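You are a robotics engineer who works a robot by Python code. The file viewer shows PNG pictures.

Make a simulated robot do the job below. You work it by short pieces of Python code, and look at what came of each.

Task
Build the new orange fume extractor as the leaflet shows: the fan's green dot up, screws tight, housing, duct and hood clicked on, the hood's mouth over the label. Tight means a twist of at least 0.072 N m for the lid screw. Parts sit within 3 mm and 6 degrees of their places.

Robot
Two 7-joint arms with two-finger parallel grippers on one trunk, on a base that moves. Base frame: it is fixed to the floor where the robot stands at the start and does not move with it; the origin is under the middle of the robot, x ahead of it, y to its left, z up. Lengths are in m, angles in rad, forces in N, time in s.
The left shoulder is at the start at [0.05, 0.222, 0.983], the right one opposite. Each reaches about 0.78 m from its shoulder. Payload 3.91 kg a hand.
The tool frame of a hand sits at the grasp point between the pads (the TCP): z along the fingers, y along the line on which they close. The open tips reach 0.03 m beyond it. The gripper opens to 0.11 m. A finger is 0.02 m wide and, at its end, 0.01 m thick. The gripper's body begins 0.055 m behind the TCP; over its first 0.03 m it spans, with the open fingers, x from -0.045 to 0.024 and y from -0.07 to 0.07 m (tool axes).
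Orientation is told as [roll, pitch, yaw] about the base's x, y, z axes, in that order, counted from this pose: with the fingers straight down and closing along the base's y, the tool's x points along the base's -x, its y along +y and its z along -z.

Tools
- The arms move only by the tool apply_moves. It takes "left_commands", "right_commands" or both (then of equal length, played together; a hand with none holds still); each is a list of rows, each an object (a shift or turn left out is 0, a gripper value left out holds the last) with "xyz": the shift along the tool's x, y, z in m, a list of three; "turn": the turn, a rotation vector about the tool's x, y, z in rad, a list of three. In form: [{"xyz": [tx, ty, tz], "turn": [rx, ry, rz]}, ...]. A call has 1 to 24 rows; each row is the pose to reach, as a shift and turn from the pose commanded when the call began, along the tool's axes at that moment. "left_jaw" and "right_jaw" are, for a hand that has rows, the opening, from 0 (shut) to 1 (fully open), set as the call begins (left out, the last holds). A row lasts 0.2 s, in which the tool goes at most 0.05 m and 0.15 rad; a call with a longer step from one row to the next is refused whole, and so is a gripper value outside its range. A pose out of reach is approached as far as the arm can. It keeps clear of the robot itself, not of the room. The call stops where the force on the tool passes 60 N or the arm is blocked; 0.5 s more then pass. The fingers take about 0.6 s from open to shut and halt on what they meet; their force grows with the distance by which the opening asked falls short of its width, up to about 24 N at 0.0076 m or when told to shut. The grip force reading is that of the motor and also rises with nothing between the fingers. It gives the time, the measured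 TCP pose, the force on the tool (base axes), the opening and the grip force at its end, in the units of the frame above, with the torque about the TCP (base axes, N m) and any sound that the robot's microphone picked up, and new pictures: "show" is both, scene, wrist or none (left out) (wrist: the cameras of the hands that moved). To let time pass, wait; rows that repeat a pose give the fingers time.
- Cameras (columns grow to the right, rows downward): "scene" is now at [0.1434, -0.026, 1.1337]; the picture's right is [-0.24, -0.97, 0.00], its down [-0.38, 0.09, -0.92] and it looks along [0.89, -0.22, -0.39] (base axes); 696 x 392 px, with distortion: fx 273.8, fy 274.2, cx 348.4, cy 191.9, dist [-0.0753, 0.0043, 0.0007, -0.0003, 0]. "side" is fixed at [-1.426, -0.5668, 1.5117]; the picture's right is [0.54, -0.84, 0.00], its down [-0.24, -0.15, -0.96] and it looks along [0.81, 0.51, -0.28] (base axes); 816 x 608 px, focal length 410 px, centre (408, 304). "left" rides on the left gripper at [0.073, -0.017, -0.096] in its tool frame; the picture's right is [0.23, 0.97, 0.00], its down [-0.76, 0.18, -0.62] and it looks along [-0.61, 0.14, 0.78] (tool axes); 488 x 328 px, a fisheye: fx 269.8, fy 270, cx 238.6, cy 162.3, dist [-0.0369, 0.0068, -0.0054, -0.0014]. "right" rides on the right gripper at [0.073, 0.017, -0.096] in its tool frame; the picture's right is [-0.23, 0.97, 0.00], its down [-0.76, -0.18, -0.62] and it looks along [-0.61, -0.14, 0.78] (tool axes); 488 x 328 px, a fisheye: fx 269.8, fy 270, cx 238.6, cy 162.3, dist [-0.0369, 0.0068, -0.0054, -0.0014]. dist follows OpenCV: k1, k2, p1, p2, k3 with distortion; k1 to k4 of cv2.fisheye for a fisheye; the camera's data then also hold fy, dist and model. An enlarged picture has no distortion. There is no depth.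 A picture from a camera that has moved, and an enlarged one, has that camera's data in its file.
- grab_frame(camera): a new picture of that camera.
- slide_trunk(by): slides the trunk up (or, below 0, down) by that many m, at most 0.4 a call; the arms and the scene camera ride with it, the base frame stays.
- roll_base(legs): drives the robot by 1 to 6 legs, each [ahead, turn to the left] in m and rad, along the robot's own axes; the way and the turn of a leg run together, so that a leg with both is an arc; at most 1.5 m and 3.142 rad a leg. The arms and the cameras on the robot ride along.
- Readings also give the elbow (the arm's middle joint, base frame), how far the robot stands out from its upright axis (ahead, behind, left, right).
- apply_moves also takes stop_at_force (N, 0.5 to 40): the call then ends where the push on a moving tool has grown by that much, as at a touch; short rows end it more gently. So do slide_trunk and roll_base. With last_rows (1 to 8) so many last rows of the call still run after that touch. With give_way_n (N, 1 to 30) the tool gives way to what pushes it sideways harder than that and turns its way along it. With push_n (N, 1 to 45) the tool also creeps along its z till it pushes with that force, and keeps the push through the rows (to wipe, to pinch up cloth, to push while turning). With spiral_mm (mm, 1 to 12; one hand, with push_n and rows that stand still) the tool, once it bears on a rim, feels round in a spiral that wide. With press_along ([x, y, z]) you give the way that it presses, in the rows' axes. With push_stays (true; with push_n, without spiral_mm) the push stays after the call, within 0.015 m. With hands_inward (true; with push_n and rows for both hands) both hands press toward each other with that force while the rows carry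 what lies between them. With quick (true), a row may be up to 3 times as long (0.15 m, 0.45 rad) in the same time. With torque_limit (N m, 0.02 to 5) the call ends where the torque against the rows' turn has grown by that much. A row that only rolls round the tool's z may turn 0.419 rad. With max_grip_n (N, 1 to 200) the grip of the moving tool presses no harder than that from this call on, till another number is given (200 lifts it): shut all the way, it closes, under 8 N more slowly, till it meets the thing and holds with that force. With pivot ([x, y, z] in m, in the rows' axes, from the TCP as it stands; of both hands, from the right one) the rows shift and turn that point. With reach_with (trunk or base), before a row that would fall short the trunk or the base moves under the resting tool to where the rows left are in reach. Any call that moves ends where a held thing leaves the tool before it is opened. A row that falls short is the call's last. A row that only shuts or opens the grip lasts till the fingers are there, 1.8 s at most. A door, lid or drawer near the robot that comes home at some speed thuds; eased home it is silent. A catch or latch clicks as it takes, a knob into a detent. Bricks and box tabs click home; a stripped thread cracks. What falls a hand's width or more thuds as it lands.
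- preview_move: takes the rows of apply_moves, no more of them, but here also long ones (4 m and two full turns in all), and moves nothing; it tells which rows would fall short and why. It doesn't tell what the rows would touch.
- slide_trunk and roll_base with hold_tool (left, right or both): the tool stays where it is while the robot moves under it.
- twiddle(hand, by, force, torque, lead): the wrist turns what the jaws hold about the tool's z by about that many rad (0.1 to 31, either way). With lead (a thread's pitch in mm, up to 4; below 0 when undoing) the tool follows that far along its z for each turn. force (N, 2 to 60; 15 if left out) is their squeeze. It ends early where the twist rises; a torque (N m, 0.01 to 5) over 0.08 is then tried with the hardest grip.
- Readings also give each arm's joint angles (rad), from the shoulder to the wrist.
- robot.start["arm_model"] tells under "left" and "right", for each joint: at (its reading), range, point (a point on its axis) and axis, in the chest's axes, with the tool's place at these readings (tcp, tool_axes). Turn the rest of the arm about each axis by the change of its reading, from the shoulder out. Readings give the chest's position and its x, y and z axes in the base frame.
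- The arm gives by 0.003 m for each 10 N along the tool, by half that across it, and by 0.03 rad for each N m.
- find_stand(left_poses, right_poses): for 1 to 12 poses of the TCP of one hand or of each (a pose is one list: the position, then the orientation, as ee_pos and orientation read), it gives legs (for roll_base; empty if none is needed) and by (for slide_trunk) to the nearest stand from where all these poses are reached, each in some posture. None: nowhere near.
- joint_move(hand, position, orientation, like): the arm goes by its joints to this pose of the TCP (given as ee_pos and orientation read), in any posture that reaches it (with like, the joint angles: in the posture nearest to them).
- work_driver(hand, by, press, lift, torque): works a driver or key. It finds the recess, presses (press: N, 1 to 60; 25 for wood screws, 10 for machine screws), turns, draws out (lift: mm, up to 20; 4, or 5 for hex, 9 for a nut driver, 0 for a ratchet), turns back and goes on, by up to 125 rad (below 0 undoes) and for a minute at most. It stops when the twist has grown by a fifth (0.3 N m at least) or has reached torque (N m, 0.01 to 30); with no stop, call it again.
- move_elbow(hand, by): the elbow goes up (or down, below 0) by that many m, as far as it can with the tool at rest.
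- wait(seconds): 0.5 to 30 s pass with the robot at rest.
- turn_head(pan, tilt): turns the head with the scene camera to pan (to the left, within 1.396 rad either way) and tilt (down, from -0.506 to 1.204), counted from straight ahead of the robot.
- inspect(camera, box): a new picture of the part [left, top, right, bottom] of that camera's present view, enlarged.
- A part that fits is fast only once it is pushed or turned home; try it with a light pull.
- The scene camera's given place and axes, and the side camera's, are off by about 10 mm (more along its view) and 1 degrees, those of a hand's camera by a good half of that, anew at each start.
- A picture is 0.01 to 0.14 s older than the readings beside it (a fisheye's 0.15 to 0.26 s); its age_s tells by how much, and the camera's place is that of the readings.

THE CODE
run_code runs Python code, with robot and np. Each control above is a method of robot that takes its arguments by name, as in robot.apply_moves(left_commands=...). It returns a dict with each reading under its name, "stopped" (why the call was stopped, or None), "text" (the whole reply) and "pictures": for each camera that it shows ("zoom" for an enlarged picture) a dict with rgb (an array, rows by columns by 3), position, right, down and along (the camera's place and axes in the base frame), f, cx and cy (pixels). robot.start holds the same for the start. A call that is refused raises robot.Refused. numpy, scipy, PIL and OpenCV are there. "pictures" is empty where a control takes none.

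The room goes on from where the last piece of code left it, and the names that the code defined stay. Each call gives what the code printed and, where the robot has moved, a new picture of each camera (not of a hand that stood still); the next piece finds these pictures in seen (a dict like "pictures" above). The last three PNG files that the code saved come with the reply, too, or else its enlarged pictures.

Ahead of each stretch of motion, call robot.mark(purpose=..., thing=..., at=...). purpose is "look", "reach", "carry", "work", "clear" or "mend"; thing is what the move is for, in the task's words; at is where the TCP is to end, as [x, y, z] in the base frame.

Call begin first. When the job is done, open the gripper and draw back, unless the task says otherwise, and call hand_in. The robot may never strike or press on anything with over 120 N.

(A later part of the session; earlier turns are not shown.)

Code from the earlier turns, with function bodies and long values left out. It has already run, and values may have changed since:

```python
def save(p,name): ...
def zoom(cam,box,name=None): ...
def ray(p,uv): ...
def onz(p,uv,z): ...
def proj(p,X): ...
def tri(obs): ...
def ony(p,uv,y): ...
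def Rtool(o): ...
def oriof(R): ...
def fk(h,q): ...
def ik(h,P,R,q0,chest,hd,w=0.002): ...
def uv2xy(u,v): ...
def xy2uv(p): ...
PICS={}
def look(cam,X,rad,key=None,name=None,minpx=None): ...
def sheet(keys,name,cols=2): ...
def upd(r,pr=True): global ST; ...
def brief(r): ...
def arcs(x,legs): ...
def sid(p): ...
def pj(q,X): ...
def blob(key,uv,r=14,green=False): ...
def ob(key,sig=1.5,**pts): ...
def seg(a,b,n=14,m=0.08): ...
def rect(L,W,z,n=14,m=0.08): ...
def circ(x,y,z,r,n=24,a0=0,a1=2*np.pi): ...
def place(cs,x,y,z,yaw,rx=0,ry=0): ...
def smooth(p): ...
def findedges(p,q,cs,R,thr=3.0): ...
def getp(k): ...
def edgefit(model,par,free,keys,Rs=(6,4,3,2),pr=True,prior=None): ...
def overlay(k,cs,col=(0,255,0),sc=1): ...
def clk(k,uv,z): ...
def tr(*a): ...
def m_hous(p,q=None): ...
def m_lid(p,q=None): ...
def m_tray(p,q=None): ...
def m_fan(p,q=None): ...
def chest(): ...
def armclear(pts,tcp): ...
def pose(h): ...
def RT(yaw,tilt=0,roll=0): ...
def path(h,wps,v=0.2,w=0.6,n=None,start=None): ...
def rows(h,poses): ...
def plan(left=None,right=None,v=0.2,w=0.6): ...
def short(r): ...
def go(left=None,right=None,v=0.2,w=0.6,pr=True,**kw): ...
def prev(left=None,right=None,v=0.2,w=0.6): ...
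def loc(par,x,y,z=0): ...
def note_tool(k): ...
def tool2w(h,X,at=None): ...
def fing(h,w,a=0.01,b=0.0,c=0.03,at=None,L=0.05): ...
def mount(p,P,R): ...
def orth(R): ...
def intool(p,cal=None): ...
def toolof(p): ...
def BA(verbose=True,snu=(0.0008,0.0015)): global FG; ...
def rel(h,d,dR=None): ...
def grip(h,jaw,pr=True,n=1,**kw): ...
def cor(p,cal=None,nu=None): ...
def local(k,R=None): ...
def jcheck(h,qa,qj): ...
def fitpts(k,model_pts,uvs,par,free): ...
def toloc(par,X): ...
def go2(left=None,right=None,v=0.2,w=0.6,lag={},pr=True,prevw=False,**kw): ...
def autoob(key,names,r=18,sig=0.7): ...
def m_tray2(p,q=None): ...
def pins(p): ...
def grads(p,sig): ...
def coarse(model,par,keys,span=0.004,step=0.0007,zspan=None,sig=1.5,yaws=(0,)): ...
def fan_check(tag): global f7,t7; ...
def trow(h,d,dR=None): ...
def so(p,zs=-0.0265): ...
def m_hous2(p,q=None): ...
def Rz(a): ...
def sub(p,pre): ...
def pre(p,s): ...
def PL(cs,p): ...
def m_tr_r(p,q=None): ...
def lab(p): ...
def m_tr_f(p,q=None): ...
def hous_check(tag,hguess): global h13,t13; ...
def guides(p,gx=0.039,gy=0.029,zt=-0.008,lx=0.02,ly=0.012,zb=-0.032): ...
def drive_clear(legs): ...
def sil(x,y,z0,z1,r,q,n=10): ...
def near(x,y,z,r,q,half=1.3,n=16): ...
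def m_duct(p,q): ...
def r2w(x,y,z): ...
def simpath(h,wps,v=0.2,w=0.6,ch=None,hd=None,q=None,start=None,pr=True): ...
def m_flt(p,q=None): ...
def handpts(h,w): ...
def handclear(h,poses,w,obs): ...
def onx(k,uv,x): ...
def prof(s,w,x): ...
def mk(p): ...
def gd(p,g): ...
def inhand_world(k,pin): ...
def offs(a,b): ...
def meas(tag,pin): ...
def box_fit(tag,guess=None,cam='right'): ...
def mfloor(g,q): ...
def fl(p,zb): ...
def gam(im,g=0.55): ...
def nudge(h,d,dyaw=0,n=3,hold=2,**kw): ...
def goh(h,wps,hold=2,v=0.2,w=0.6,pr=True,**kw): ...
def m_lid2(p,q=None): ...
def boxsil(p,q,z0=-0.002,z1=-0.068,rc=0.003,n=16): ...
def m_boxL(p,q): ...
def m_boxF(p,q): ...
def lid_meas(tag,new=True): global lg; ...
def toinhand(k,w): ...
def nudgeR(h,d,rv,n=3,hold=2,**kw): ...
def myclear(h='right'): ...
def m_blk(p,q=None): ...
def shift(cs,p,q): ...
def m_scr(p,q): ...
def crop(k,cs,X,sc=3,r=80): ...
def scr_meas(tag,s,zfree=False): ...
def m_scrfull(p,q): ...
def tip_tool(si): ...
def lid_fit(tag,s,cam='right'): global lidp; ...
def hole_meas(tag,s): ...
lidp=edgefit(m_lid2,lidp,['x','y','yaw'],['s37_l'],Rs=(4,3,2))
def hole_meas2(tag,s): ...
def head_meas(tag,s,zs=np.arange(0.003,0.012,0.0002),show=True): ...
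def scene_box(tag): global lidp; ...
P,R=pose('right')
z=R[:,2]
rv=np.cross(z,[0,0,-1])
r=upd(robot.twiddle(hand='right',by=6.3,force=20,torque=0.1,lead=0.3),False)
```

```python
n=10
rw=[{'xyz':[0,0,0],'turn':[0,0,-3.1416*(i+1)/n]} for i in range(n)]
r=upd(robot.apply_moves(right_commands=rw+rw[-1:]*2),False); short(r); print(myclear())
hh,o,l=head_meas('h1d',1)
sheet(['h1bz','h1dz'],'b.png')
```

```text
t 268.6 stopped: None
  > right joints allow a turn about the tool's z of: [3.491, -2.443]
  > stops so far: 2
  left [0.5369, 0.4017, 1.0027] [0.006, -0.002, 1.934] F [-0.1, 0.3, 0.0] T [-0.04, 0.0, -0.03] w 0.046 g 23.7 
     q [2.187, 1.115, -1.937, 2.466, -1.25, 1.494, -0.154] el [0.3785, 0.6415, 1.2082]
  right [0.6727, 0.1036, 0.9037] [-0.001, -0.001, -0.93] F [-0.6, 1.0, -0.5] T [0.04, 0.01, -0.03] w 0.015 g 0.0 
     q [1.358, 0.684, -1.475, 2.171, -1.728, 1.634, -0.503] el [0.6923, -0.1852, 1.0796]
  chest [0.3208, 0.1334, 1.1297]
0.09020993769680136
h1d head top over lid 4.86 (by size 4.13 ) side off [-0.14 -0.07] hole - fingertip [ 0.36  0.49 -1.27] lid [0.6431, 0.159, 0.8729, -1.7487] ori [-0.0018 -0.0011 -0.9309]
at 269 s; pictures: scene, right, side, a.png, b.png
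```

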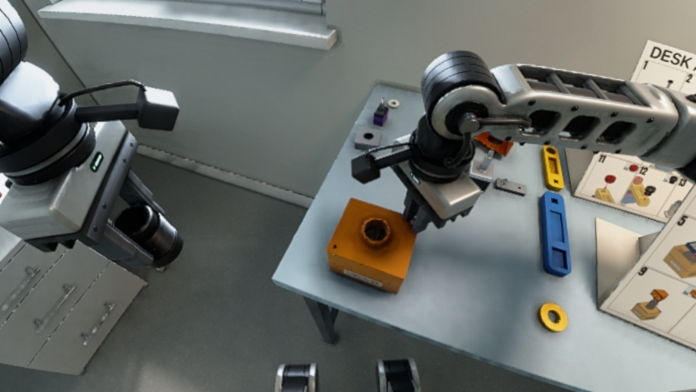

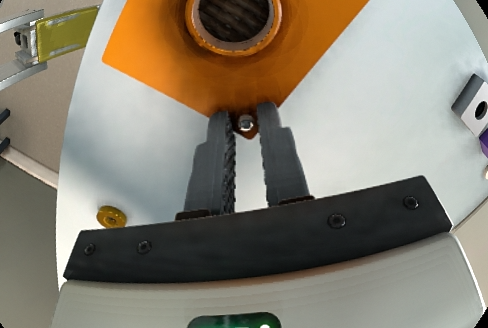

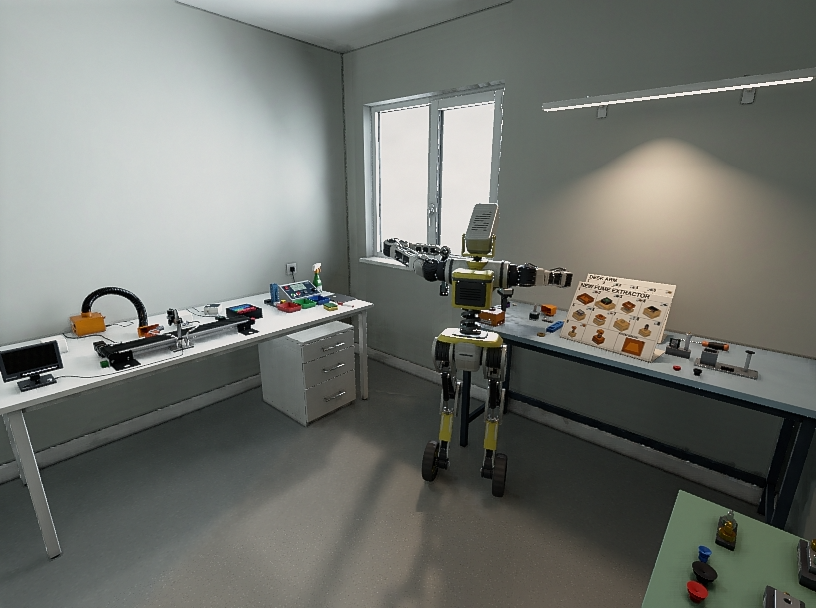

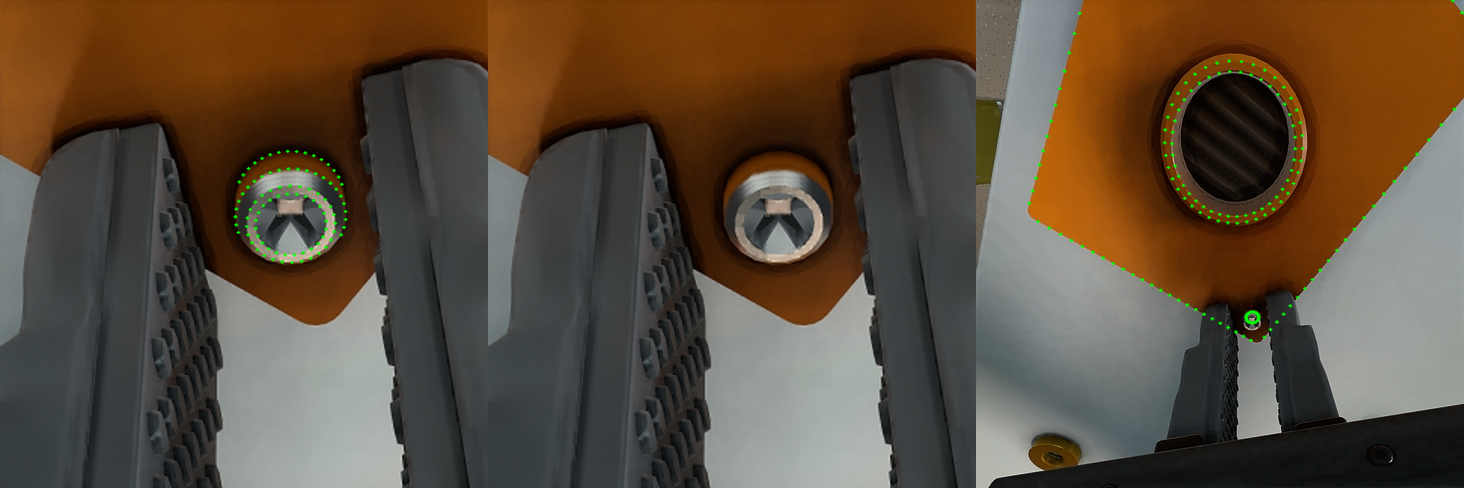

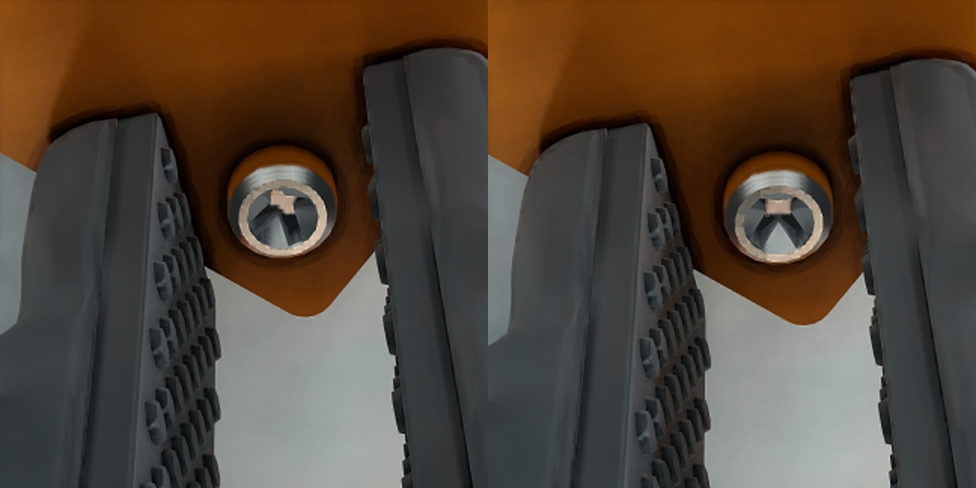

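```python
r=nudge('right',[0.0002,0.0003,-0.0007],n=1,hold=0); 
r=grip('right',0.0,n=3,max_grip_n=200)
look('right',loc(lidp,0.048,0.04)+[0,0,0.005],0.014,'g1'); save(PICS['g1'],'a.png')
print(r['text'])
```

```text
t 269.9 stopped: None
  > right joints allow a turn about the tool's z of: [3.491, -2.443]
  > stops so far: 2
  left [0.5368, 0.4017, 1.0027] [0.006, -0.002, 1.934] F [1.0, -1.2, -0.4] T [0.02, 0.03, -0.01] w 0.046 g 24.3 
     q [2.187, 1.115, -1.937, 2.468, -1.25, 1.494, -0.154] el [0.3757, 0.6426, 1.2083]
  right [0.6729, 0.1035, 0.9035] [0.0, -0.002, -0.934] F [0.1, -0.1, 1.5] T [0.01, 0.0, -0.02] w 0.0081 g 23.7 
     q [1.358, 0.686, -1.475, 2.171, -1.73, 1.632, -0.501] el [0.6923, -0.1852, 1.0796]
  chest [0.3207, 0.1334, 1.1297]
time: 269.9
left_ee_pos: [0.5368, 0.4017, 1.0027]
left_orientation: [0.006, -0.002, 1.934]
left_ft_force: [1.0, -1.2, -0.4]
left_mean force: [-0.02, 0.08, -0.26]
left_ft_torque: [0.02, 0.03, -0.01]
left_grip_width: 0.046
left_grasp_force: 24.3
left_joint angles: [2.187, 1.115, -1.937, 2.468, -1.25, 1.494, -0.154]
left_elbow: [0.3757, 0.6426, 1.2083]
right_ee_pos: [0.6729, 0.1035, 0.9035]
right_orientation: [0.0, -0.002, -0.934]
right_ft_force: [0.1, -0.1, 1.5]
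right_mean force: [0.08, -0.17, 1.76]
right_ft_torque: [0.01, 0.0, -0.02]
right_grip_width: 0.0081
right_grasp_force: 23.7
right_joint angles: [1.358, 0.686, -1.475, 2.171, -1.73, 1.632, -0.501]
right_elbow: [0.6923, -0.1852, 1.0796]
right joints allow a turn about the tool's z of: [3.491, -2.443]
trunk travel left (down, up): [-0.37, 0.112]
robot x, y, heading: [0.32, 0.1308, 0.233]
stands out: [0.397, 0.293, 0.544, 0.456]
chest position: [0.3207, 0.1334, 1.1297]
chest axes: [[0.9724, 0.2333, 0.0001], [-0.2333, 0.9724, 0.0], [-0.0001, 0.0, 1.0]]
head pan, tilt: [-0.052, 0.92]
stops so far: 2
at 270 s; pictures: scene, right, side, a.png
```

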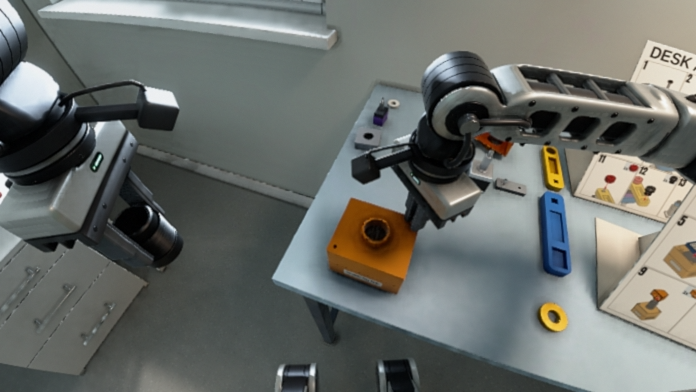

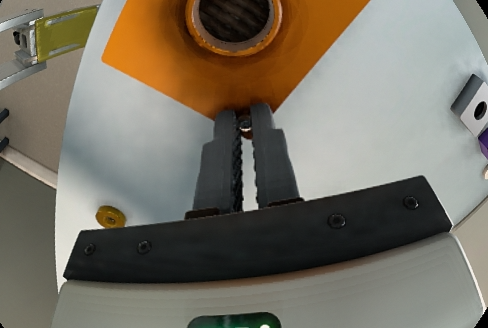

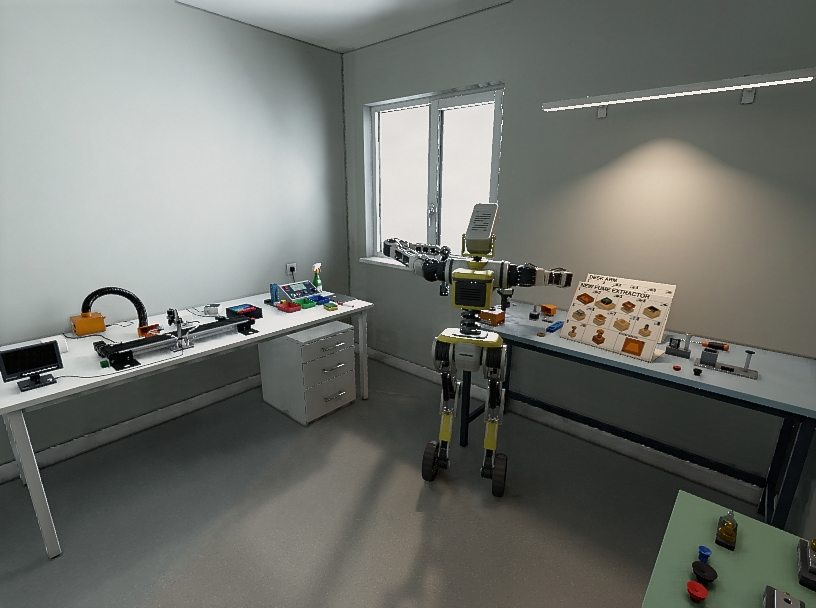

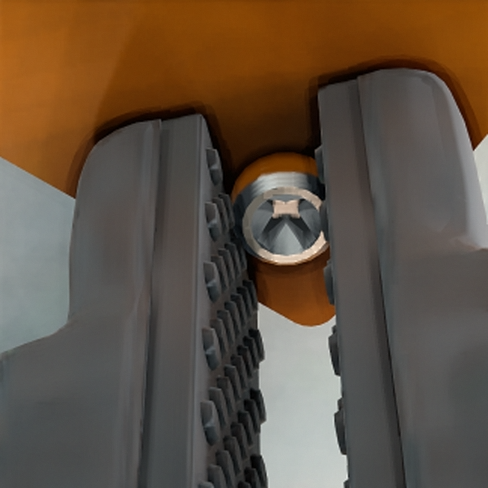

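```python
def turn(a,step=0.1,lim=0.1,hold=2,**kw):
    n=int(np.ceil(abs(a)/step)); rw=[{'xyz':[0,0,0],'turn':[0,0,a*(i+1)/n]} for i in range(n)]
    k={'torque_limit':lim} if lim else {}
    r=upd(robot.apply_moves(right_commands=rw+rw[-1:]*hold,**k,**kw),False); short(r); print(r.get('right_mean force')); return r
r=turn(0.6)
look('right',loc(lidp,0.048,0.04)+[0,0,0.005],0.014,'g2'); sheet(['g1','g2'],'a.png')
```

```text
t 272.8 stopped: None
  > right joints allow a turn about the tool's z of: [2.967, -3.142]
  > stops so far: 2
  left [0.5368, 0.4016, 1.0028] [0.004, 0.0, 1.933] F [0.2, -1.1, -0.6] T [0.02, 0.0, 0.01] w 0.046 g 23.3 
     q [2.187, 1.115, -1.937, 2.466, -1.25, 1.494, -0.154] el [0.3757, 0.6426, 1.2083]
  right [0.6728, 0.1035, 0.9035] [0.0, -0.002, -1.532] F [1.0, -0.9, 4.6] T [-0.01, -0.06, 0.05] w 0.0078 g 23.7 
     q [1.325, 0.682, -1.438, 2.169, -1.744, 1.66, 0.096] el [0.6906, -0.1847, 1.0747]
  chest [0.3207, 0.1333, 1.1297]
[0.76, -2.27, 3.15]
at 273 s; pictures: scene, right, side, a.png
```

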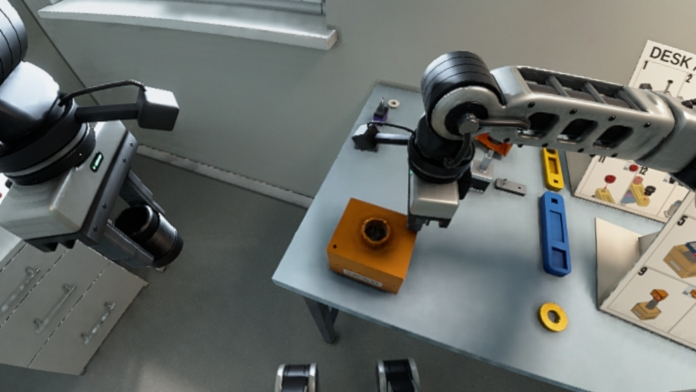

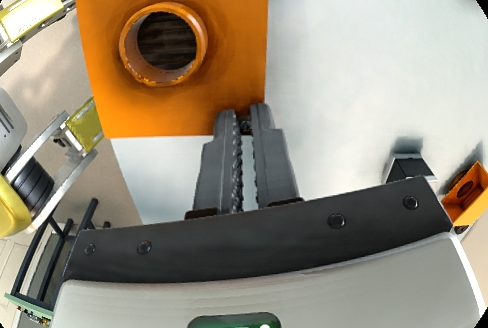

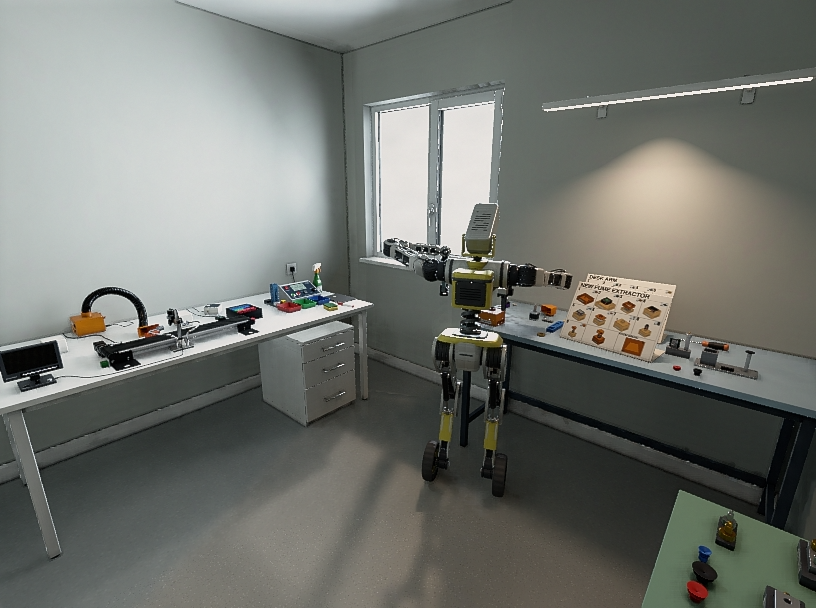

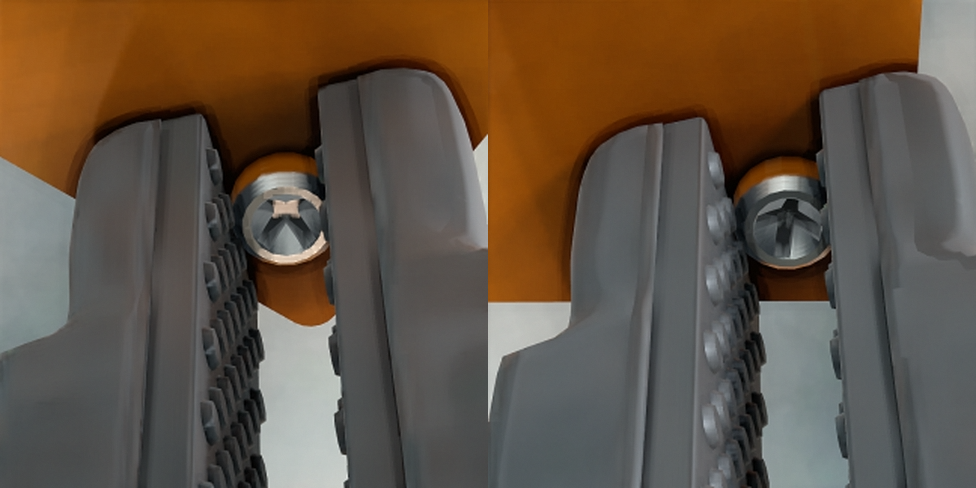

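```python
r=robot.grab_frame(camera='right'); print(r.keys()); print(r['text'][:600])
T=[]
for i in range(6):
    r=upd(robot.wait(seconds=0.5),False); T.append(r['right_ft_torque']+r['right_mean force']+[r['right_grip_width']])
print(np.array(T)); print(np.mean(T,0))
```

```text
dict_keys(['stopped', 'text', 'taken', 'pictures'])
taken
[[-0.02   -0.03    0.07    0.48   -0.95    3.41    0.0078]
 [-0.02   -0.02    0.      0.57   -0.59    3.13    0.0078]
 [ 0.01   -0.03    0.      0.58   -0.42    3.33    0.0078]
 [ 0.     -0.03    0.      0.64   -0.84    3.04    0.0078]
 [-0.04   -0.01    0.02    0.08   -0.88    3.08    0.0078]
 [ 0.     -0.03    0.      0.74   -0.9     3.47    0.0078]]
[-0.0117 -0.025   0.015   0.515  -0.7633  3.2433  0.0078]
at 276 s; pictures: scene, side
```

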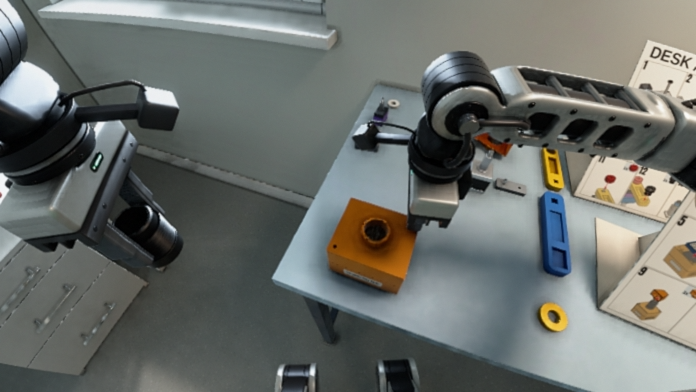

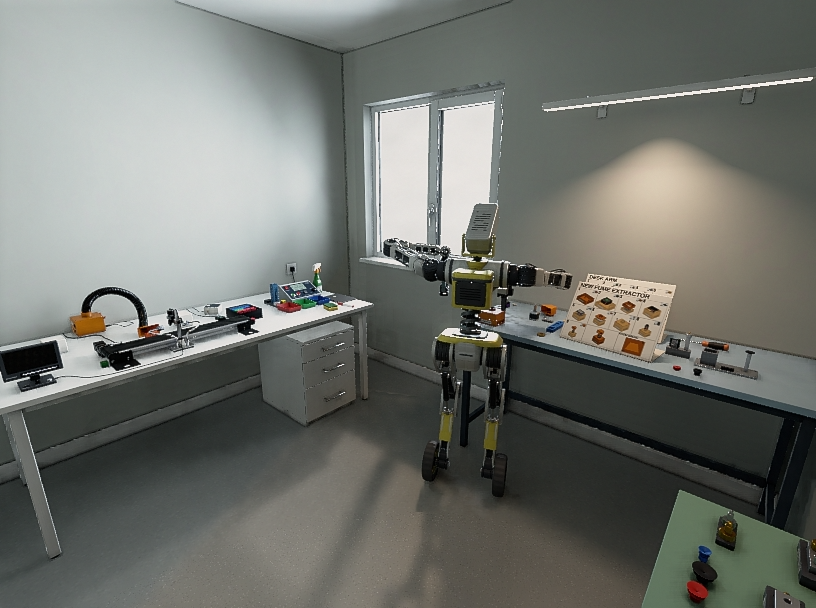

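```python
print(list(PICS.keys())[60:])
z=zoom('side',[660,320,770,390]); save(z,'c.png')
save(PICS['zR'],'a.png'); save(PICS['zS2'],'b.png')
```

```text
['r7_tray', 'l7_hous', 'l8_all', 'l8_a', 'l8_b', 'l8_fan', 'l9_all', 'l9_a', 'l9_b', 'l9_fan', 'l10_all', 'l10_a', 'l10_b', 'l10_fan', 'l11_all', 'l11_a', 'l11_b', 'l11_fan', 'r12_hous', 'r12_a', 'r12_b', 's12_tray', 'l12_tray', 'r13_hous', 'r13_a', 'r13_b', 's13', 'l13', 'r14_h', 'r14_a', 'r14_b', 'r14_s', 'r14_l', 's15', 'l15', 'd1', 'd2', 'd3', 'd4', 'zG', 'zS1', 'zD', 'zE', 'zS', 's16', 's17_f', 's17_d', 's17_all', 's17', 'l17_d', 'l17_f', 'l18_d', 's18_f', 's18_d', 'l18_f', 'l18_c', 'l19_d', 'r20_f', 's20_f', 'rf_a20', 'rf_b20', 's20_fing', 'r21_f', 's22', 'r22_f', 'r23_0h', 'r23_0a', 'r23_0b', 'r23_1h', 'r23_1a', 'r23_1b', 'r24_h', 'r24_a', 'r24_b', 'r25_h', 'r25_a', 'r25_b', 'r26_h', 'r26_a', 'r26_b', 'r27_h', 'r27_a', 'r27_b', 'r28_h', 'r28_a', 'r28_b', 'r29_p', 's29', 'r29_s', 'r30_f', 'r30_h', 'r30_a', 'r30_b', 'r31_h', 'r31_a', 'r31_b', 'r32_h', 'r32_a', 'r32_b', 'r33_h', 'r33_c', 'r33_a', 's33', 'r34_h', 'r34_c', 'r34_a', 'r34_b', 's34', 'r34_s', 'r35_h', 'r35_c', 'r35_a', 'r35_b', 'r35_s', 'r36_h', 'r36_c', 'r36_a', 'r36_b', 'r36_s', 's36_scr', 'r37_s', 'r37_b', 's37_s', 's37_l', 'r38_s', 'r38_b', 'r38_1', 'r39_s', 'r40_s', 's40_s', 'd40', 'r41_z', 'r41_m', 'r41_w', 'r42_z', 'r42_m', 'r42_w', 'r43_z', 'r43_m', 'r43_w', 'r44_z', 'r44_m', 'r44_w', 'r45_z', 'r45_m', 'r45_w', 'r46_z', 'r46_m', 'r46_w', 's46', 's47', 'r47_z', 'r47_m', 'r47_w', 'h1az', 'h1am', 'h1aw', 'h1bz', 'h1bm', 'h1bw', 'h1cz', 'h1cm', 'h1cw', 'h1dz', 'h1dm', 'h1dw', 'g1', 'g2']
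at 276 s; pictures: c.png, a.png, b.png
```

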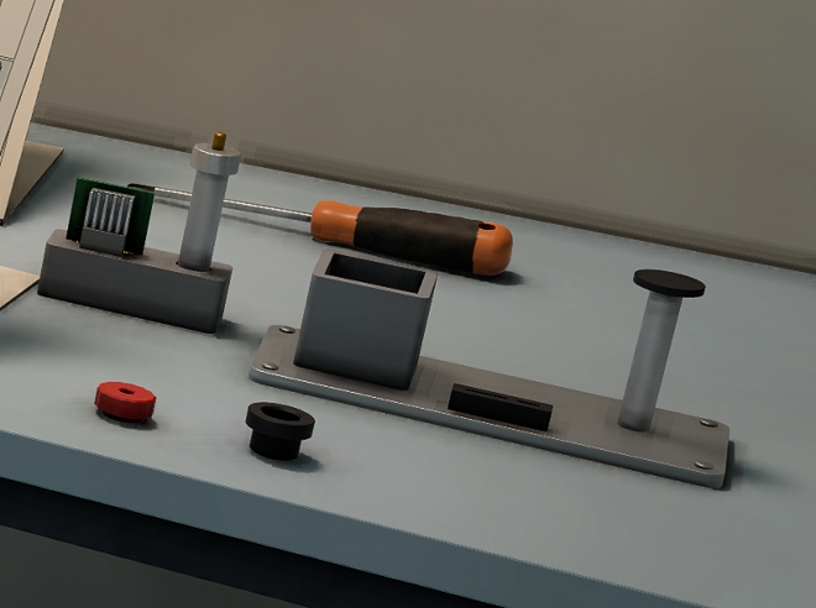

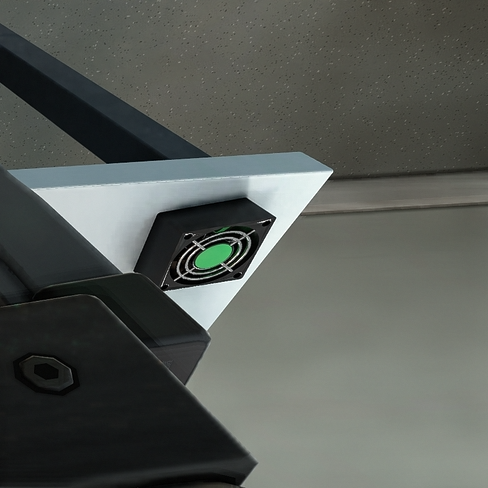

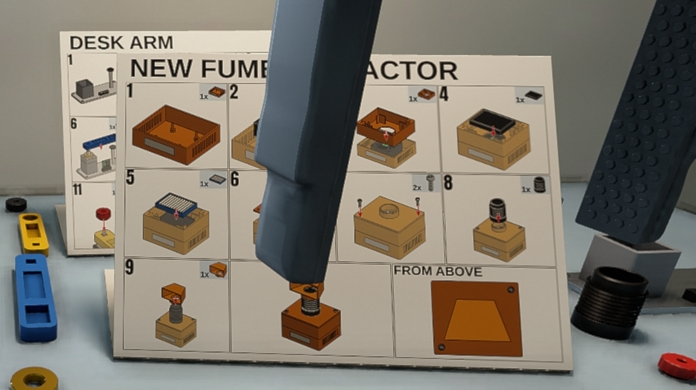

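```python
r=turn(0.5,step=0.06,lim=0.075,hold=0); print(r['text'].split('\n')[0:3])
look('right',loc(lidp,0.048,0.04)+[0,0,0.005],0.014,'g3'); sheet(['g2','g3'],'a.png')
```

```text
t 276.6 stopped: stopped in row 2 (right hand): the torque grew by the amount asked; the commanded pose is now the measured one
  > right joints allow a turn about the tool's z of: [2.967, -3.142]
  > stops so far: 2
  > stopped in row 2 (right hand): the torque grew by the amount asked; the commanded pose is now the measured one
  left [0.5368, 0.4018, 1.0027] [0.007, -0.003, 1.935] F [0.2, 0.2, -1.2] T [-0.03, -0.01, -0.01] w 0.046 g 24.1 
     q [2.187, 1.115, -1.937, 2.466, -1.25, 1.496, -0.154] el [0.3757, 0.6426, 1.2083]
  right [0.6727, 0.1034, 0.9035] [0.0, -0.003, -1.552] F [0.1, 0.1, 0.5] T [-0.01, 0.04, -0.06] w 0.0078 g 23.9 
     q [1.321, 0.682, -1.436, 2.171, -1.744, 1.66, 0.115] el [0.6936, -0.1822, 1.0709]
  chest [0.3208, 0.1334, 1.1297]
None
['time: 276.6', 'left_ee_pos: [0.5368, 0.4018, 1.0027]', 'left_orientation: [0.007, -0.003, 1.935]']
at 277 s; pictures: scene, side, a.png
```

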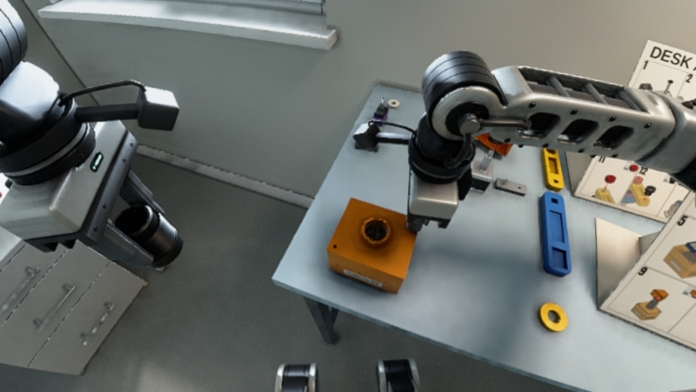

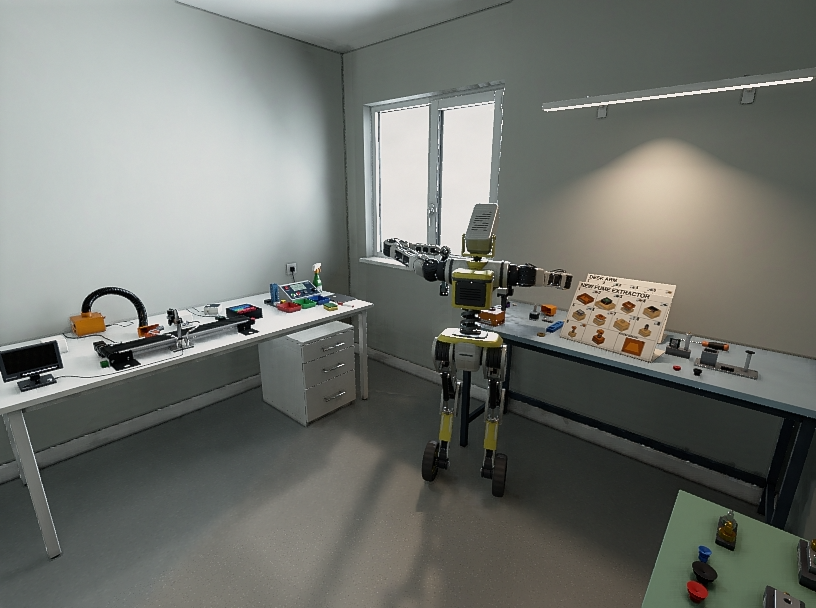

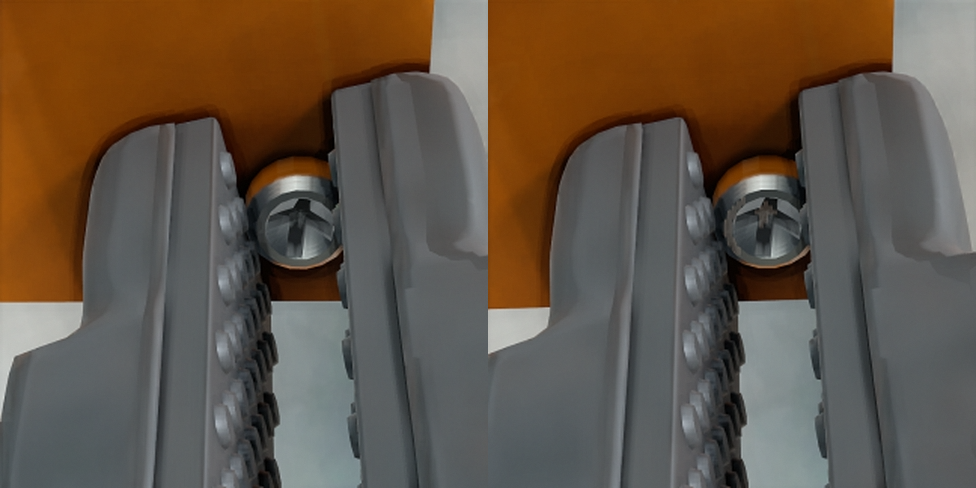

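```python
T=[]
for i in range(12):
    r=upd(robot.apply_moves(right_commands=[{'xyz':[0,0,0],'turn':[0,0,0.05]}]),False); T.append([r['time'],r['right_orientation'][2]]+r['right_ft_torque']+r['right_ft_force']+[r['right_grip_width'],r['right_grasp_force']])
T=np.array(T); print(T); print(T.mean(0),T.std(0))
look('right',loc(lidp,0.048,0.04)+[0,0,0.005],0.014,'g4'); sheet(['g3','g4'],'a.png')
```

```text
[[277.2     -1.603    0.02     0.03     0.01     0.2     -0.3     -1.       0.0076  24.1   ]
 [277.6     -1.645   -0.01     0.02     0.04     0.4      0.1      0.9      0.0077  23.7   ]
 [278.      -1.697    0.03     0.05     0.07    -1.      -0.5      1.       0.0077  24.4   ]
 [278.5     -1.749    0.       0.04     0.07     0.       0.7     -0.7      0.0077  24.2   ]
 [279.      -1.802   -0.02     0.04     0.06     0.3     -0.6      2.3      0.0076  24.4   ]
 [279.5     -1.849    0.02    -0.01     0.05    -0.7     -1.       1.9      0.0076  23.9   ]
 [279.9     -1.897    0.05     0.04     0.06    -1.5     -1.       0.9      0.0077  24.2   ]
 [280.5     -1.953   -0.02     0.03     0.03    -0.8     -1.1      1.2      0.0077  23.7   ]
 [281.      -2.002   -0.04     0.04     0.06     0.1     -0.1      2.8      0.0077  23.8   ]
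 [281.5     -2.049   -0.02     0.       0.05    -0.1     -0.2      0.5      0.0077  24.1   ]
 [282.1     -2.1     -0.01     0.       0.06     0.1     -0.5      4.1      0.0076  23.5   ]
 [282.6     -2.152   -0.01     0.       0.04     0.5      0.1     -0.6      0.0076  24.4   ]]
[279.7833  -1.8748  -0.0008   0.0233   0.05    -0.2083  -0.3667   1.1083   0.0077  24.0333] [1.7131 0.1734 0.0247 0.0197 0.0168 0.6075 0.5088 1.4425 0.     0.2953]
at 283 s; pictures: scene, right, side, a.png
```

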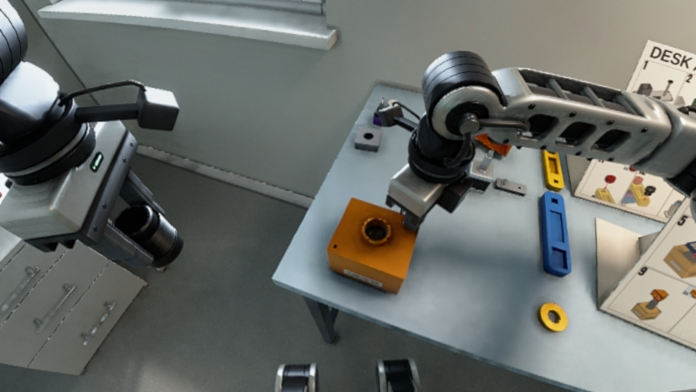

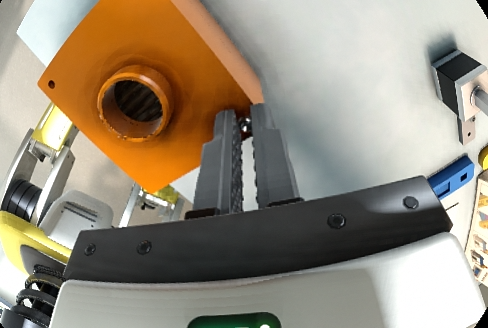

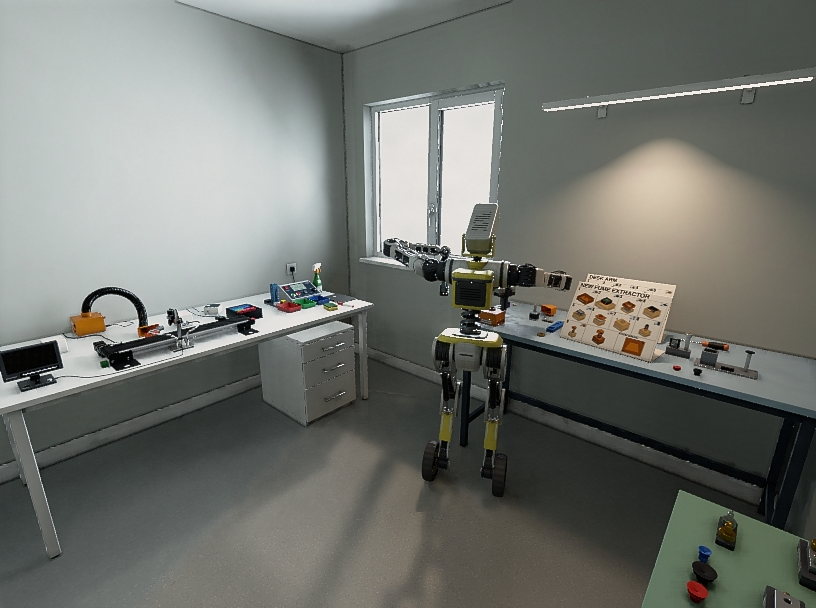

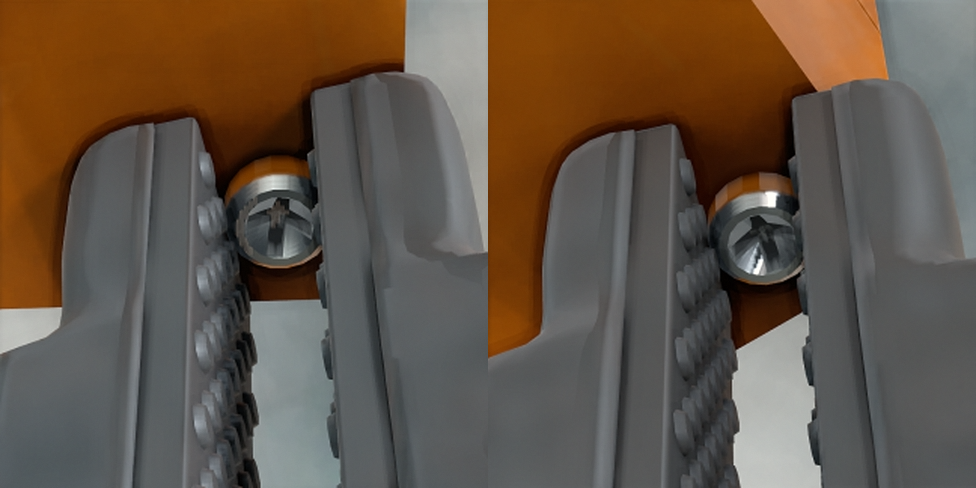

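```python
r=grip('right',0.135,pr=False,n=1)
n=4; rw=[{'xyz':[0,0,0],'turn':[0,0,-1.2*(i+1)/n]} for i in range(n)]
r=upd(robot.apply_moves(right_commands=rw+rw[-1:]*2),False); short(r)
hh,o,l=head_meas('h1e',1)
```

```text
t 284.4 stopped: None
  > right joints allow a turn about the tool's z of: [3.491, -2.443]
  > stops so far: 2
  left [0.5368, 0.4017, 1.0027] [0.007, 0.0, 1.934] F [0.1, 1.5, -0.7] T [-0.02, -0.02, 0.02] w 0.046 g 23.8 
     q [2.187, 1.115, -1.937, 2.466, -1.25, 1.496, -0.154] el [0.3787, 0.6437, 1.208]
  right [0.6728, 0.1038, 0.9035] [-0.001, 0.001, -0.949] F [-0.1, 0.7, 0.0] T [0.0, -0.01, 0.01] w 0.0146 g 0.2 
     q [1.333, 0.684, -1.449, 2.171, -1.74, 1.649, -0.489] el [0.6932, -0.1853, 1.0752]
  chest [0.3208, 0.1334, 1.1297]
h1e head top over lid 4.8 (by size 4.16 ) side off [-0.15 -0.07] hole - fingertip [-0.09 -0.63 -1.23] lid [0.6435, 0.1576, 0.8704, -1.7591] ori [ 0.0027 -0.0018 -0.9498]
at 284 s; pictures: scene, right, side, a.png
```

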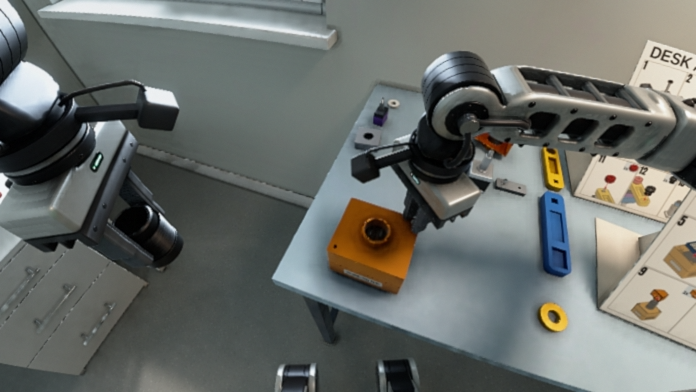

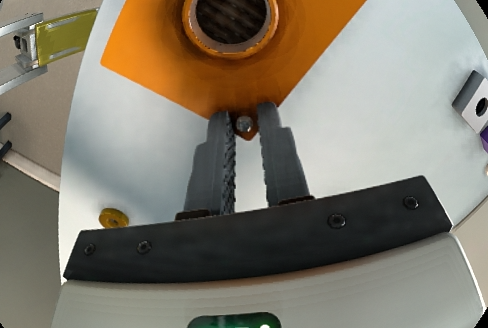

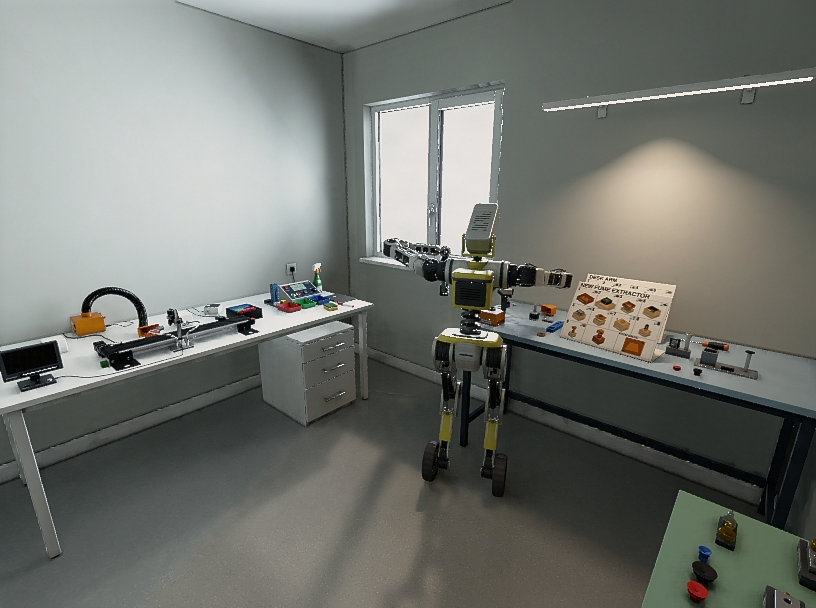

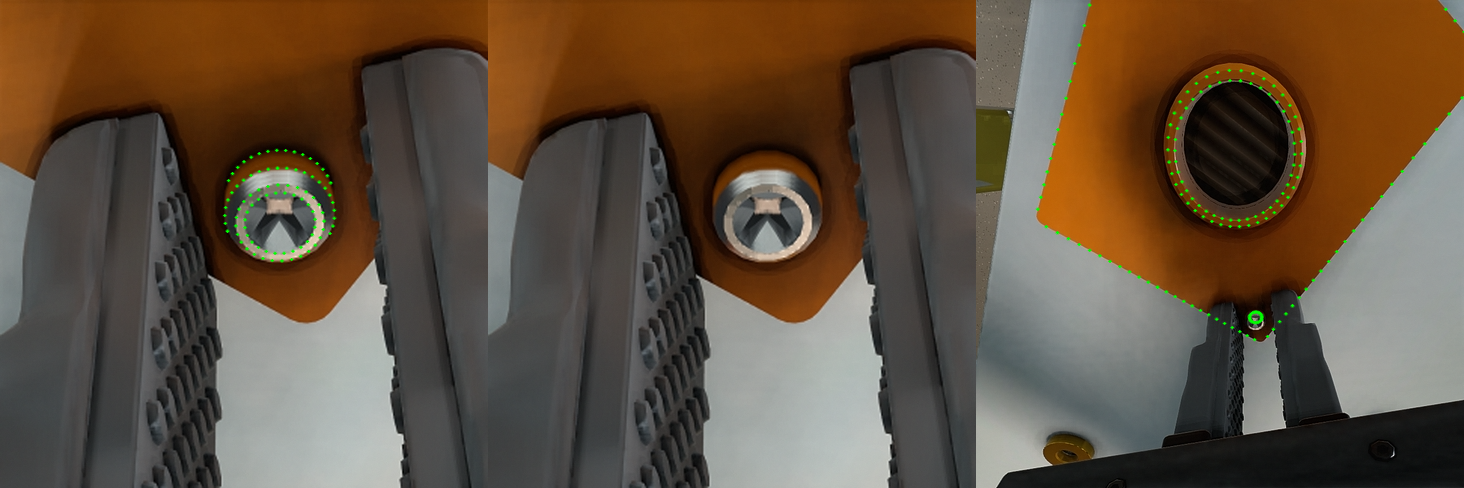

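```python
rw=[trow('right',[0,-0.0004,-0.0005*(i+1)],np.eye(3)) for i in range(7)]
r=upd(robot.apply_moves(right_commands=rw,stop_at_force=2.5),False); short(r)
r=upd(robot.wait(seconds=0.5),False); print(r['right_mean force'],r['right_ee_pos'])
hh,o,l=head_meas('h1f',1)
```

```text
t 285.5 stopped: stopped in row 3 (right hand): the force on the tool changed by as much as was asked; the commanded pose now lies on the row's line, as far along as the tool got
  > right joints allow a turn about the tool's z of: [3.491, -2.443]
  > stops so far: 2
  > stopped in row 3 (right hand): the force on the tool changed by as much as was asked; the commanded pose now lies on the row's line, as far along as the tool got
  left [0.5368, 0.4017, 1.0027] [0.007, 0.0, 1.934] F [0.7, -0.8, 0.0] T [0.0, 0.01, 0.0] w 0.046 g 24.0 
     q [2.187, 1.115, -1.937, 2.466, -1.25, 1.496, -0.154] el [0.3787, 0.6437, 1.208]
  right [0.6743, 0.1041, 0.9046] [0.0, 0.0, -0.952] F [0.8, -0.6, -0.3] T [0.0, 0.01, 0.0] w 0.0146 g 0.1 
     q [1.332, 0.686, -1.449, 2.173, -1.74, 1.651, -0.485] el [0.6901, -0.1847, 1.0735]
  chest [0.3208, 0.1334, 1.1297]
[0.08, 0.14, 0.01] [0.6744, 0.104, 0.9046]
h1f head top over lid 4.84 (by size 4.1 ) side off [-0.26 -0.12] hole - fingertip [ 0.22  0.05 -1.16] lid [0.6427, 0.1583, 0.8722, -1.7612] ori [ 0.0011 -0.0001 -0.9535]
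at 286 s; pictures: scene, side, a.png
```

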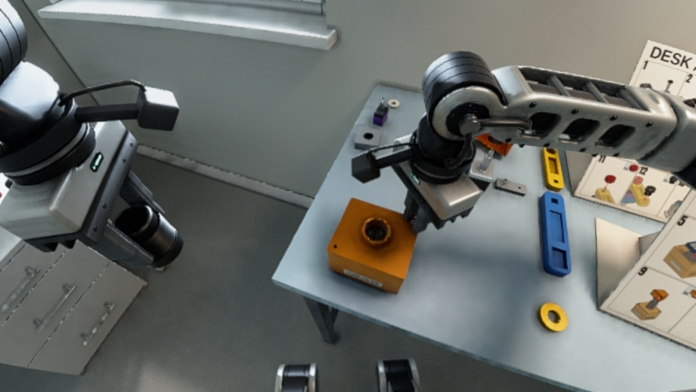

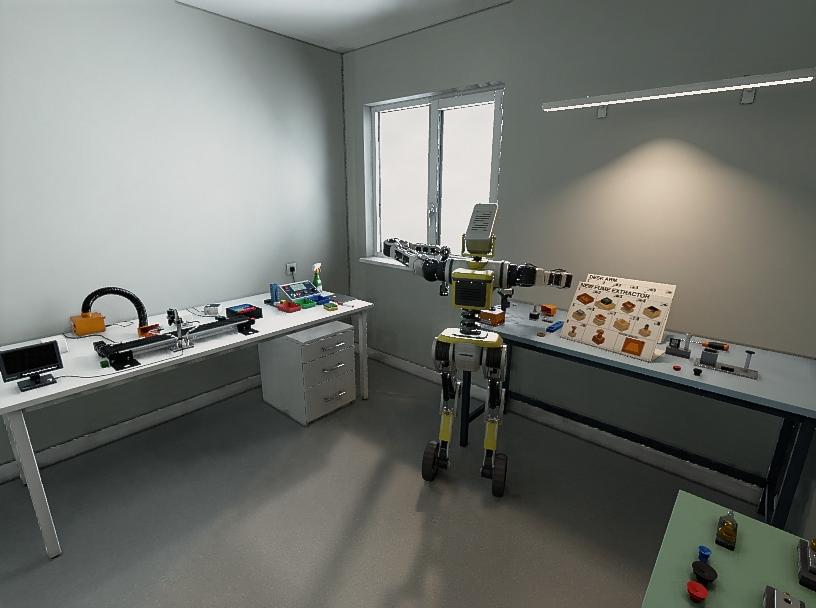

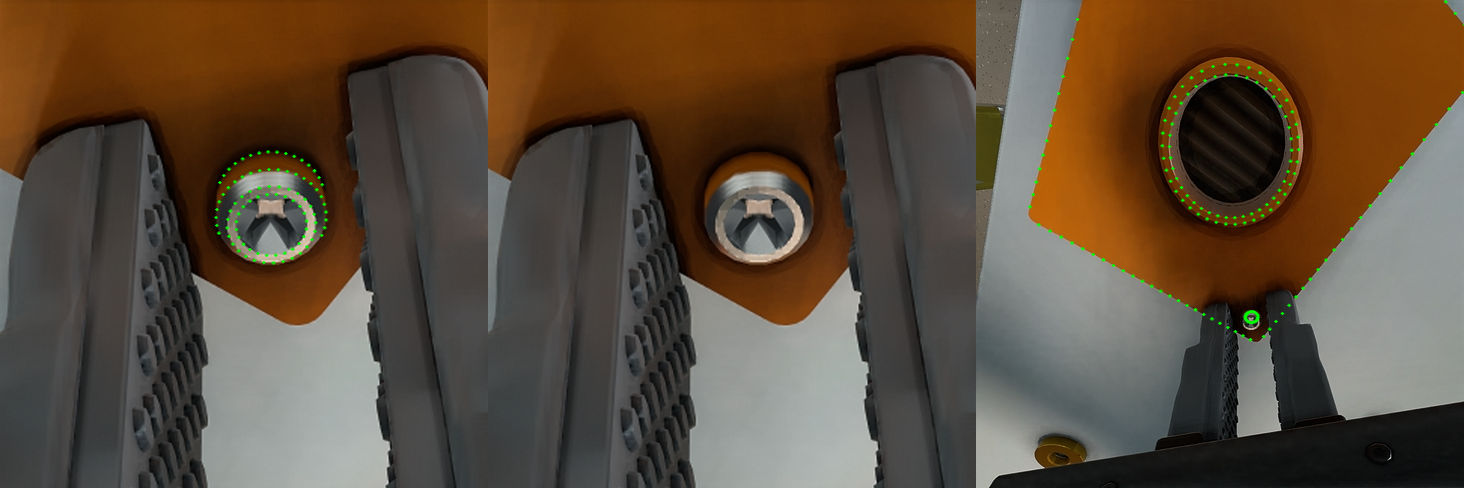

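```python
r=grip('right',0.0,n=3); print(r['right_mean force'])
r=turn(0.6,step=0.1,lim=0.085,hold=0)
look('right',loc(lidp,0.048,0.04)+[0,0,0.005],0.014,'g5'); sheet(['g5'],'a.png',1)
```

```text
t 287.0 stopped: None
  > right joints allow a turn about the tool's z of: [3.491, -2.443]
  > stops so far: 2
  left [0.5368, 0.4017, 1.0027] [0.007, 0.0, 1.934] F [-0.3, -0.7, 0.3] T [0.01, -0.02, -0.03] w 0.046 g 24.0 
     q [2.187, 1.115, -1.937, 2.466, -1.25, 1.494, -0.154] el [0.3787, 0.6437, 1.208]
  right [0.6744, 0.1039, 0.9046] [0.0, 0.0, -0.952] F [0.0, -0.5, 0.0] T [-0.05, 0.03, 0.02] w 0.0078 g 24.5 
     q [1.333, 0.686, -1.449, 2.173, -1.74, 1.651, -0.485] el [0.6901, -0.1847, 1.0735]
  chest [0.3208, 0.1333, 1.1297]
[-0.28, -0.12, 0.21]
t 289.0 stopped: None
  > right joints allow a turn about the tool's z of: [2.967, -3.142]
  > stops so far: 2
  left [0.5368, 0.4017, 1.0027] [0.007, 0.0, 1.934] F [0.3, 0.0, 0.5] T [0.03, 0.02, -0.05] w 0.046 g 23.4 
     q [2.187, 1.115, -1.937, 2.466, -1.25, 1.494, -0.154] el [0.3787, 0.6437, 1.208]
  right [0.6736, 0.1037, 0.9037] [-0.002, 0.001, -1.551] F [-0.5, 0.1, -0.2] T [-0.04, 0.01, 0.04] w 0.0078 g 24.2 
     q [1.299, 0.682, -1.41, 2.169, -1.749, 1.677, 0.106] el [0.6901, -0.185, 1.0671]
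  chest [0.3208, 0.1334, 1.1297]
None
at 289 s; pictures: scene, right, side, a.png
```

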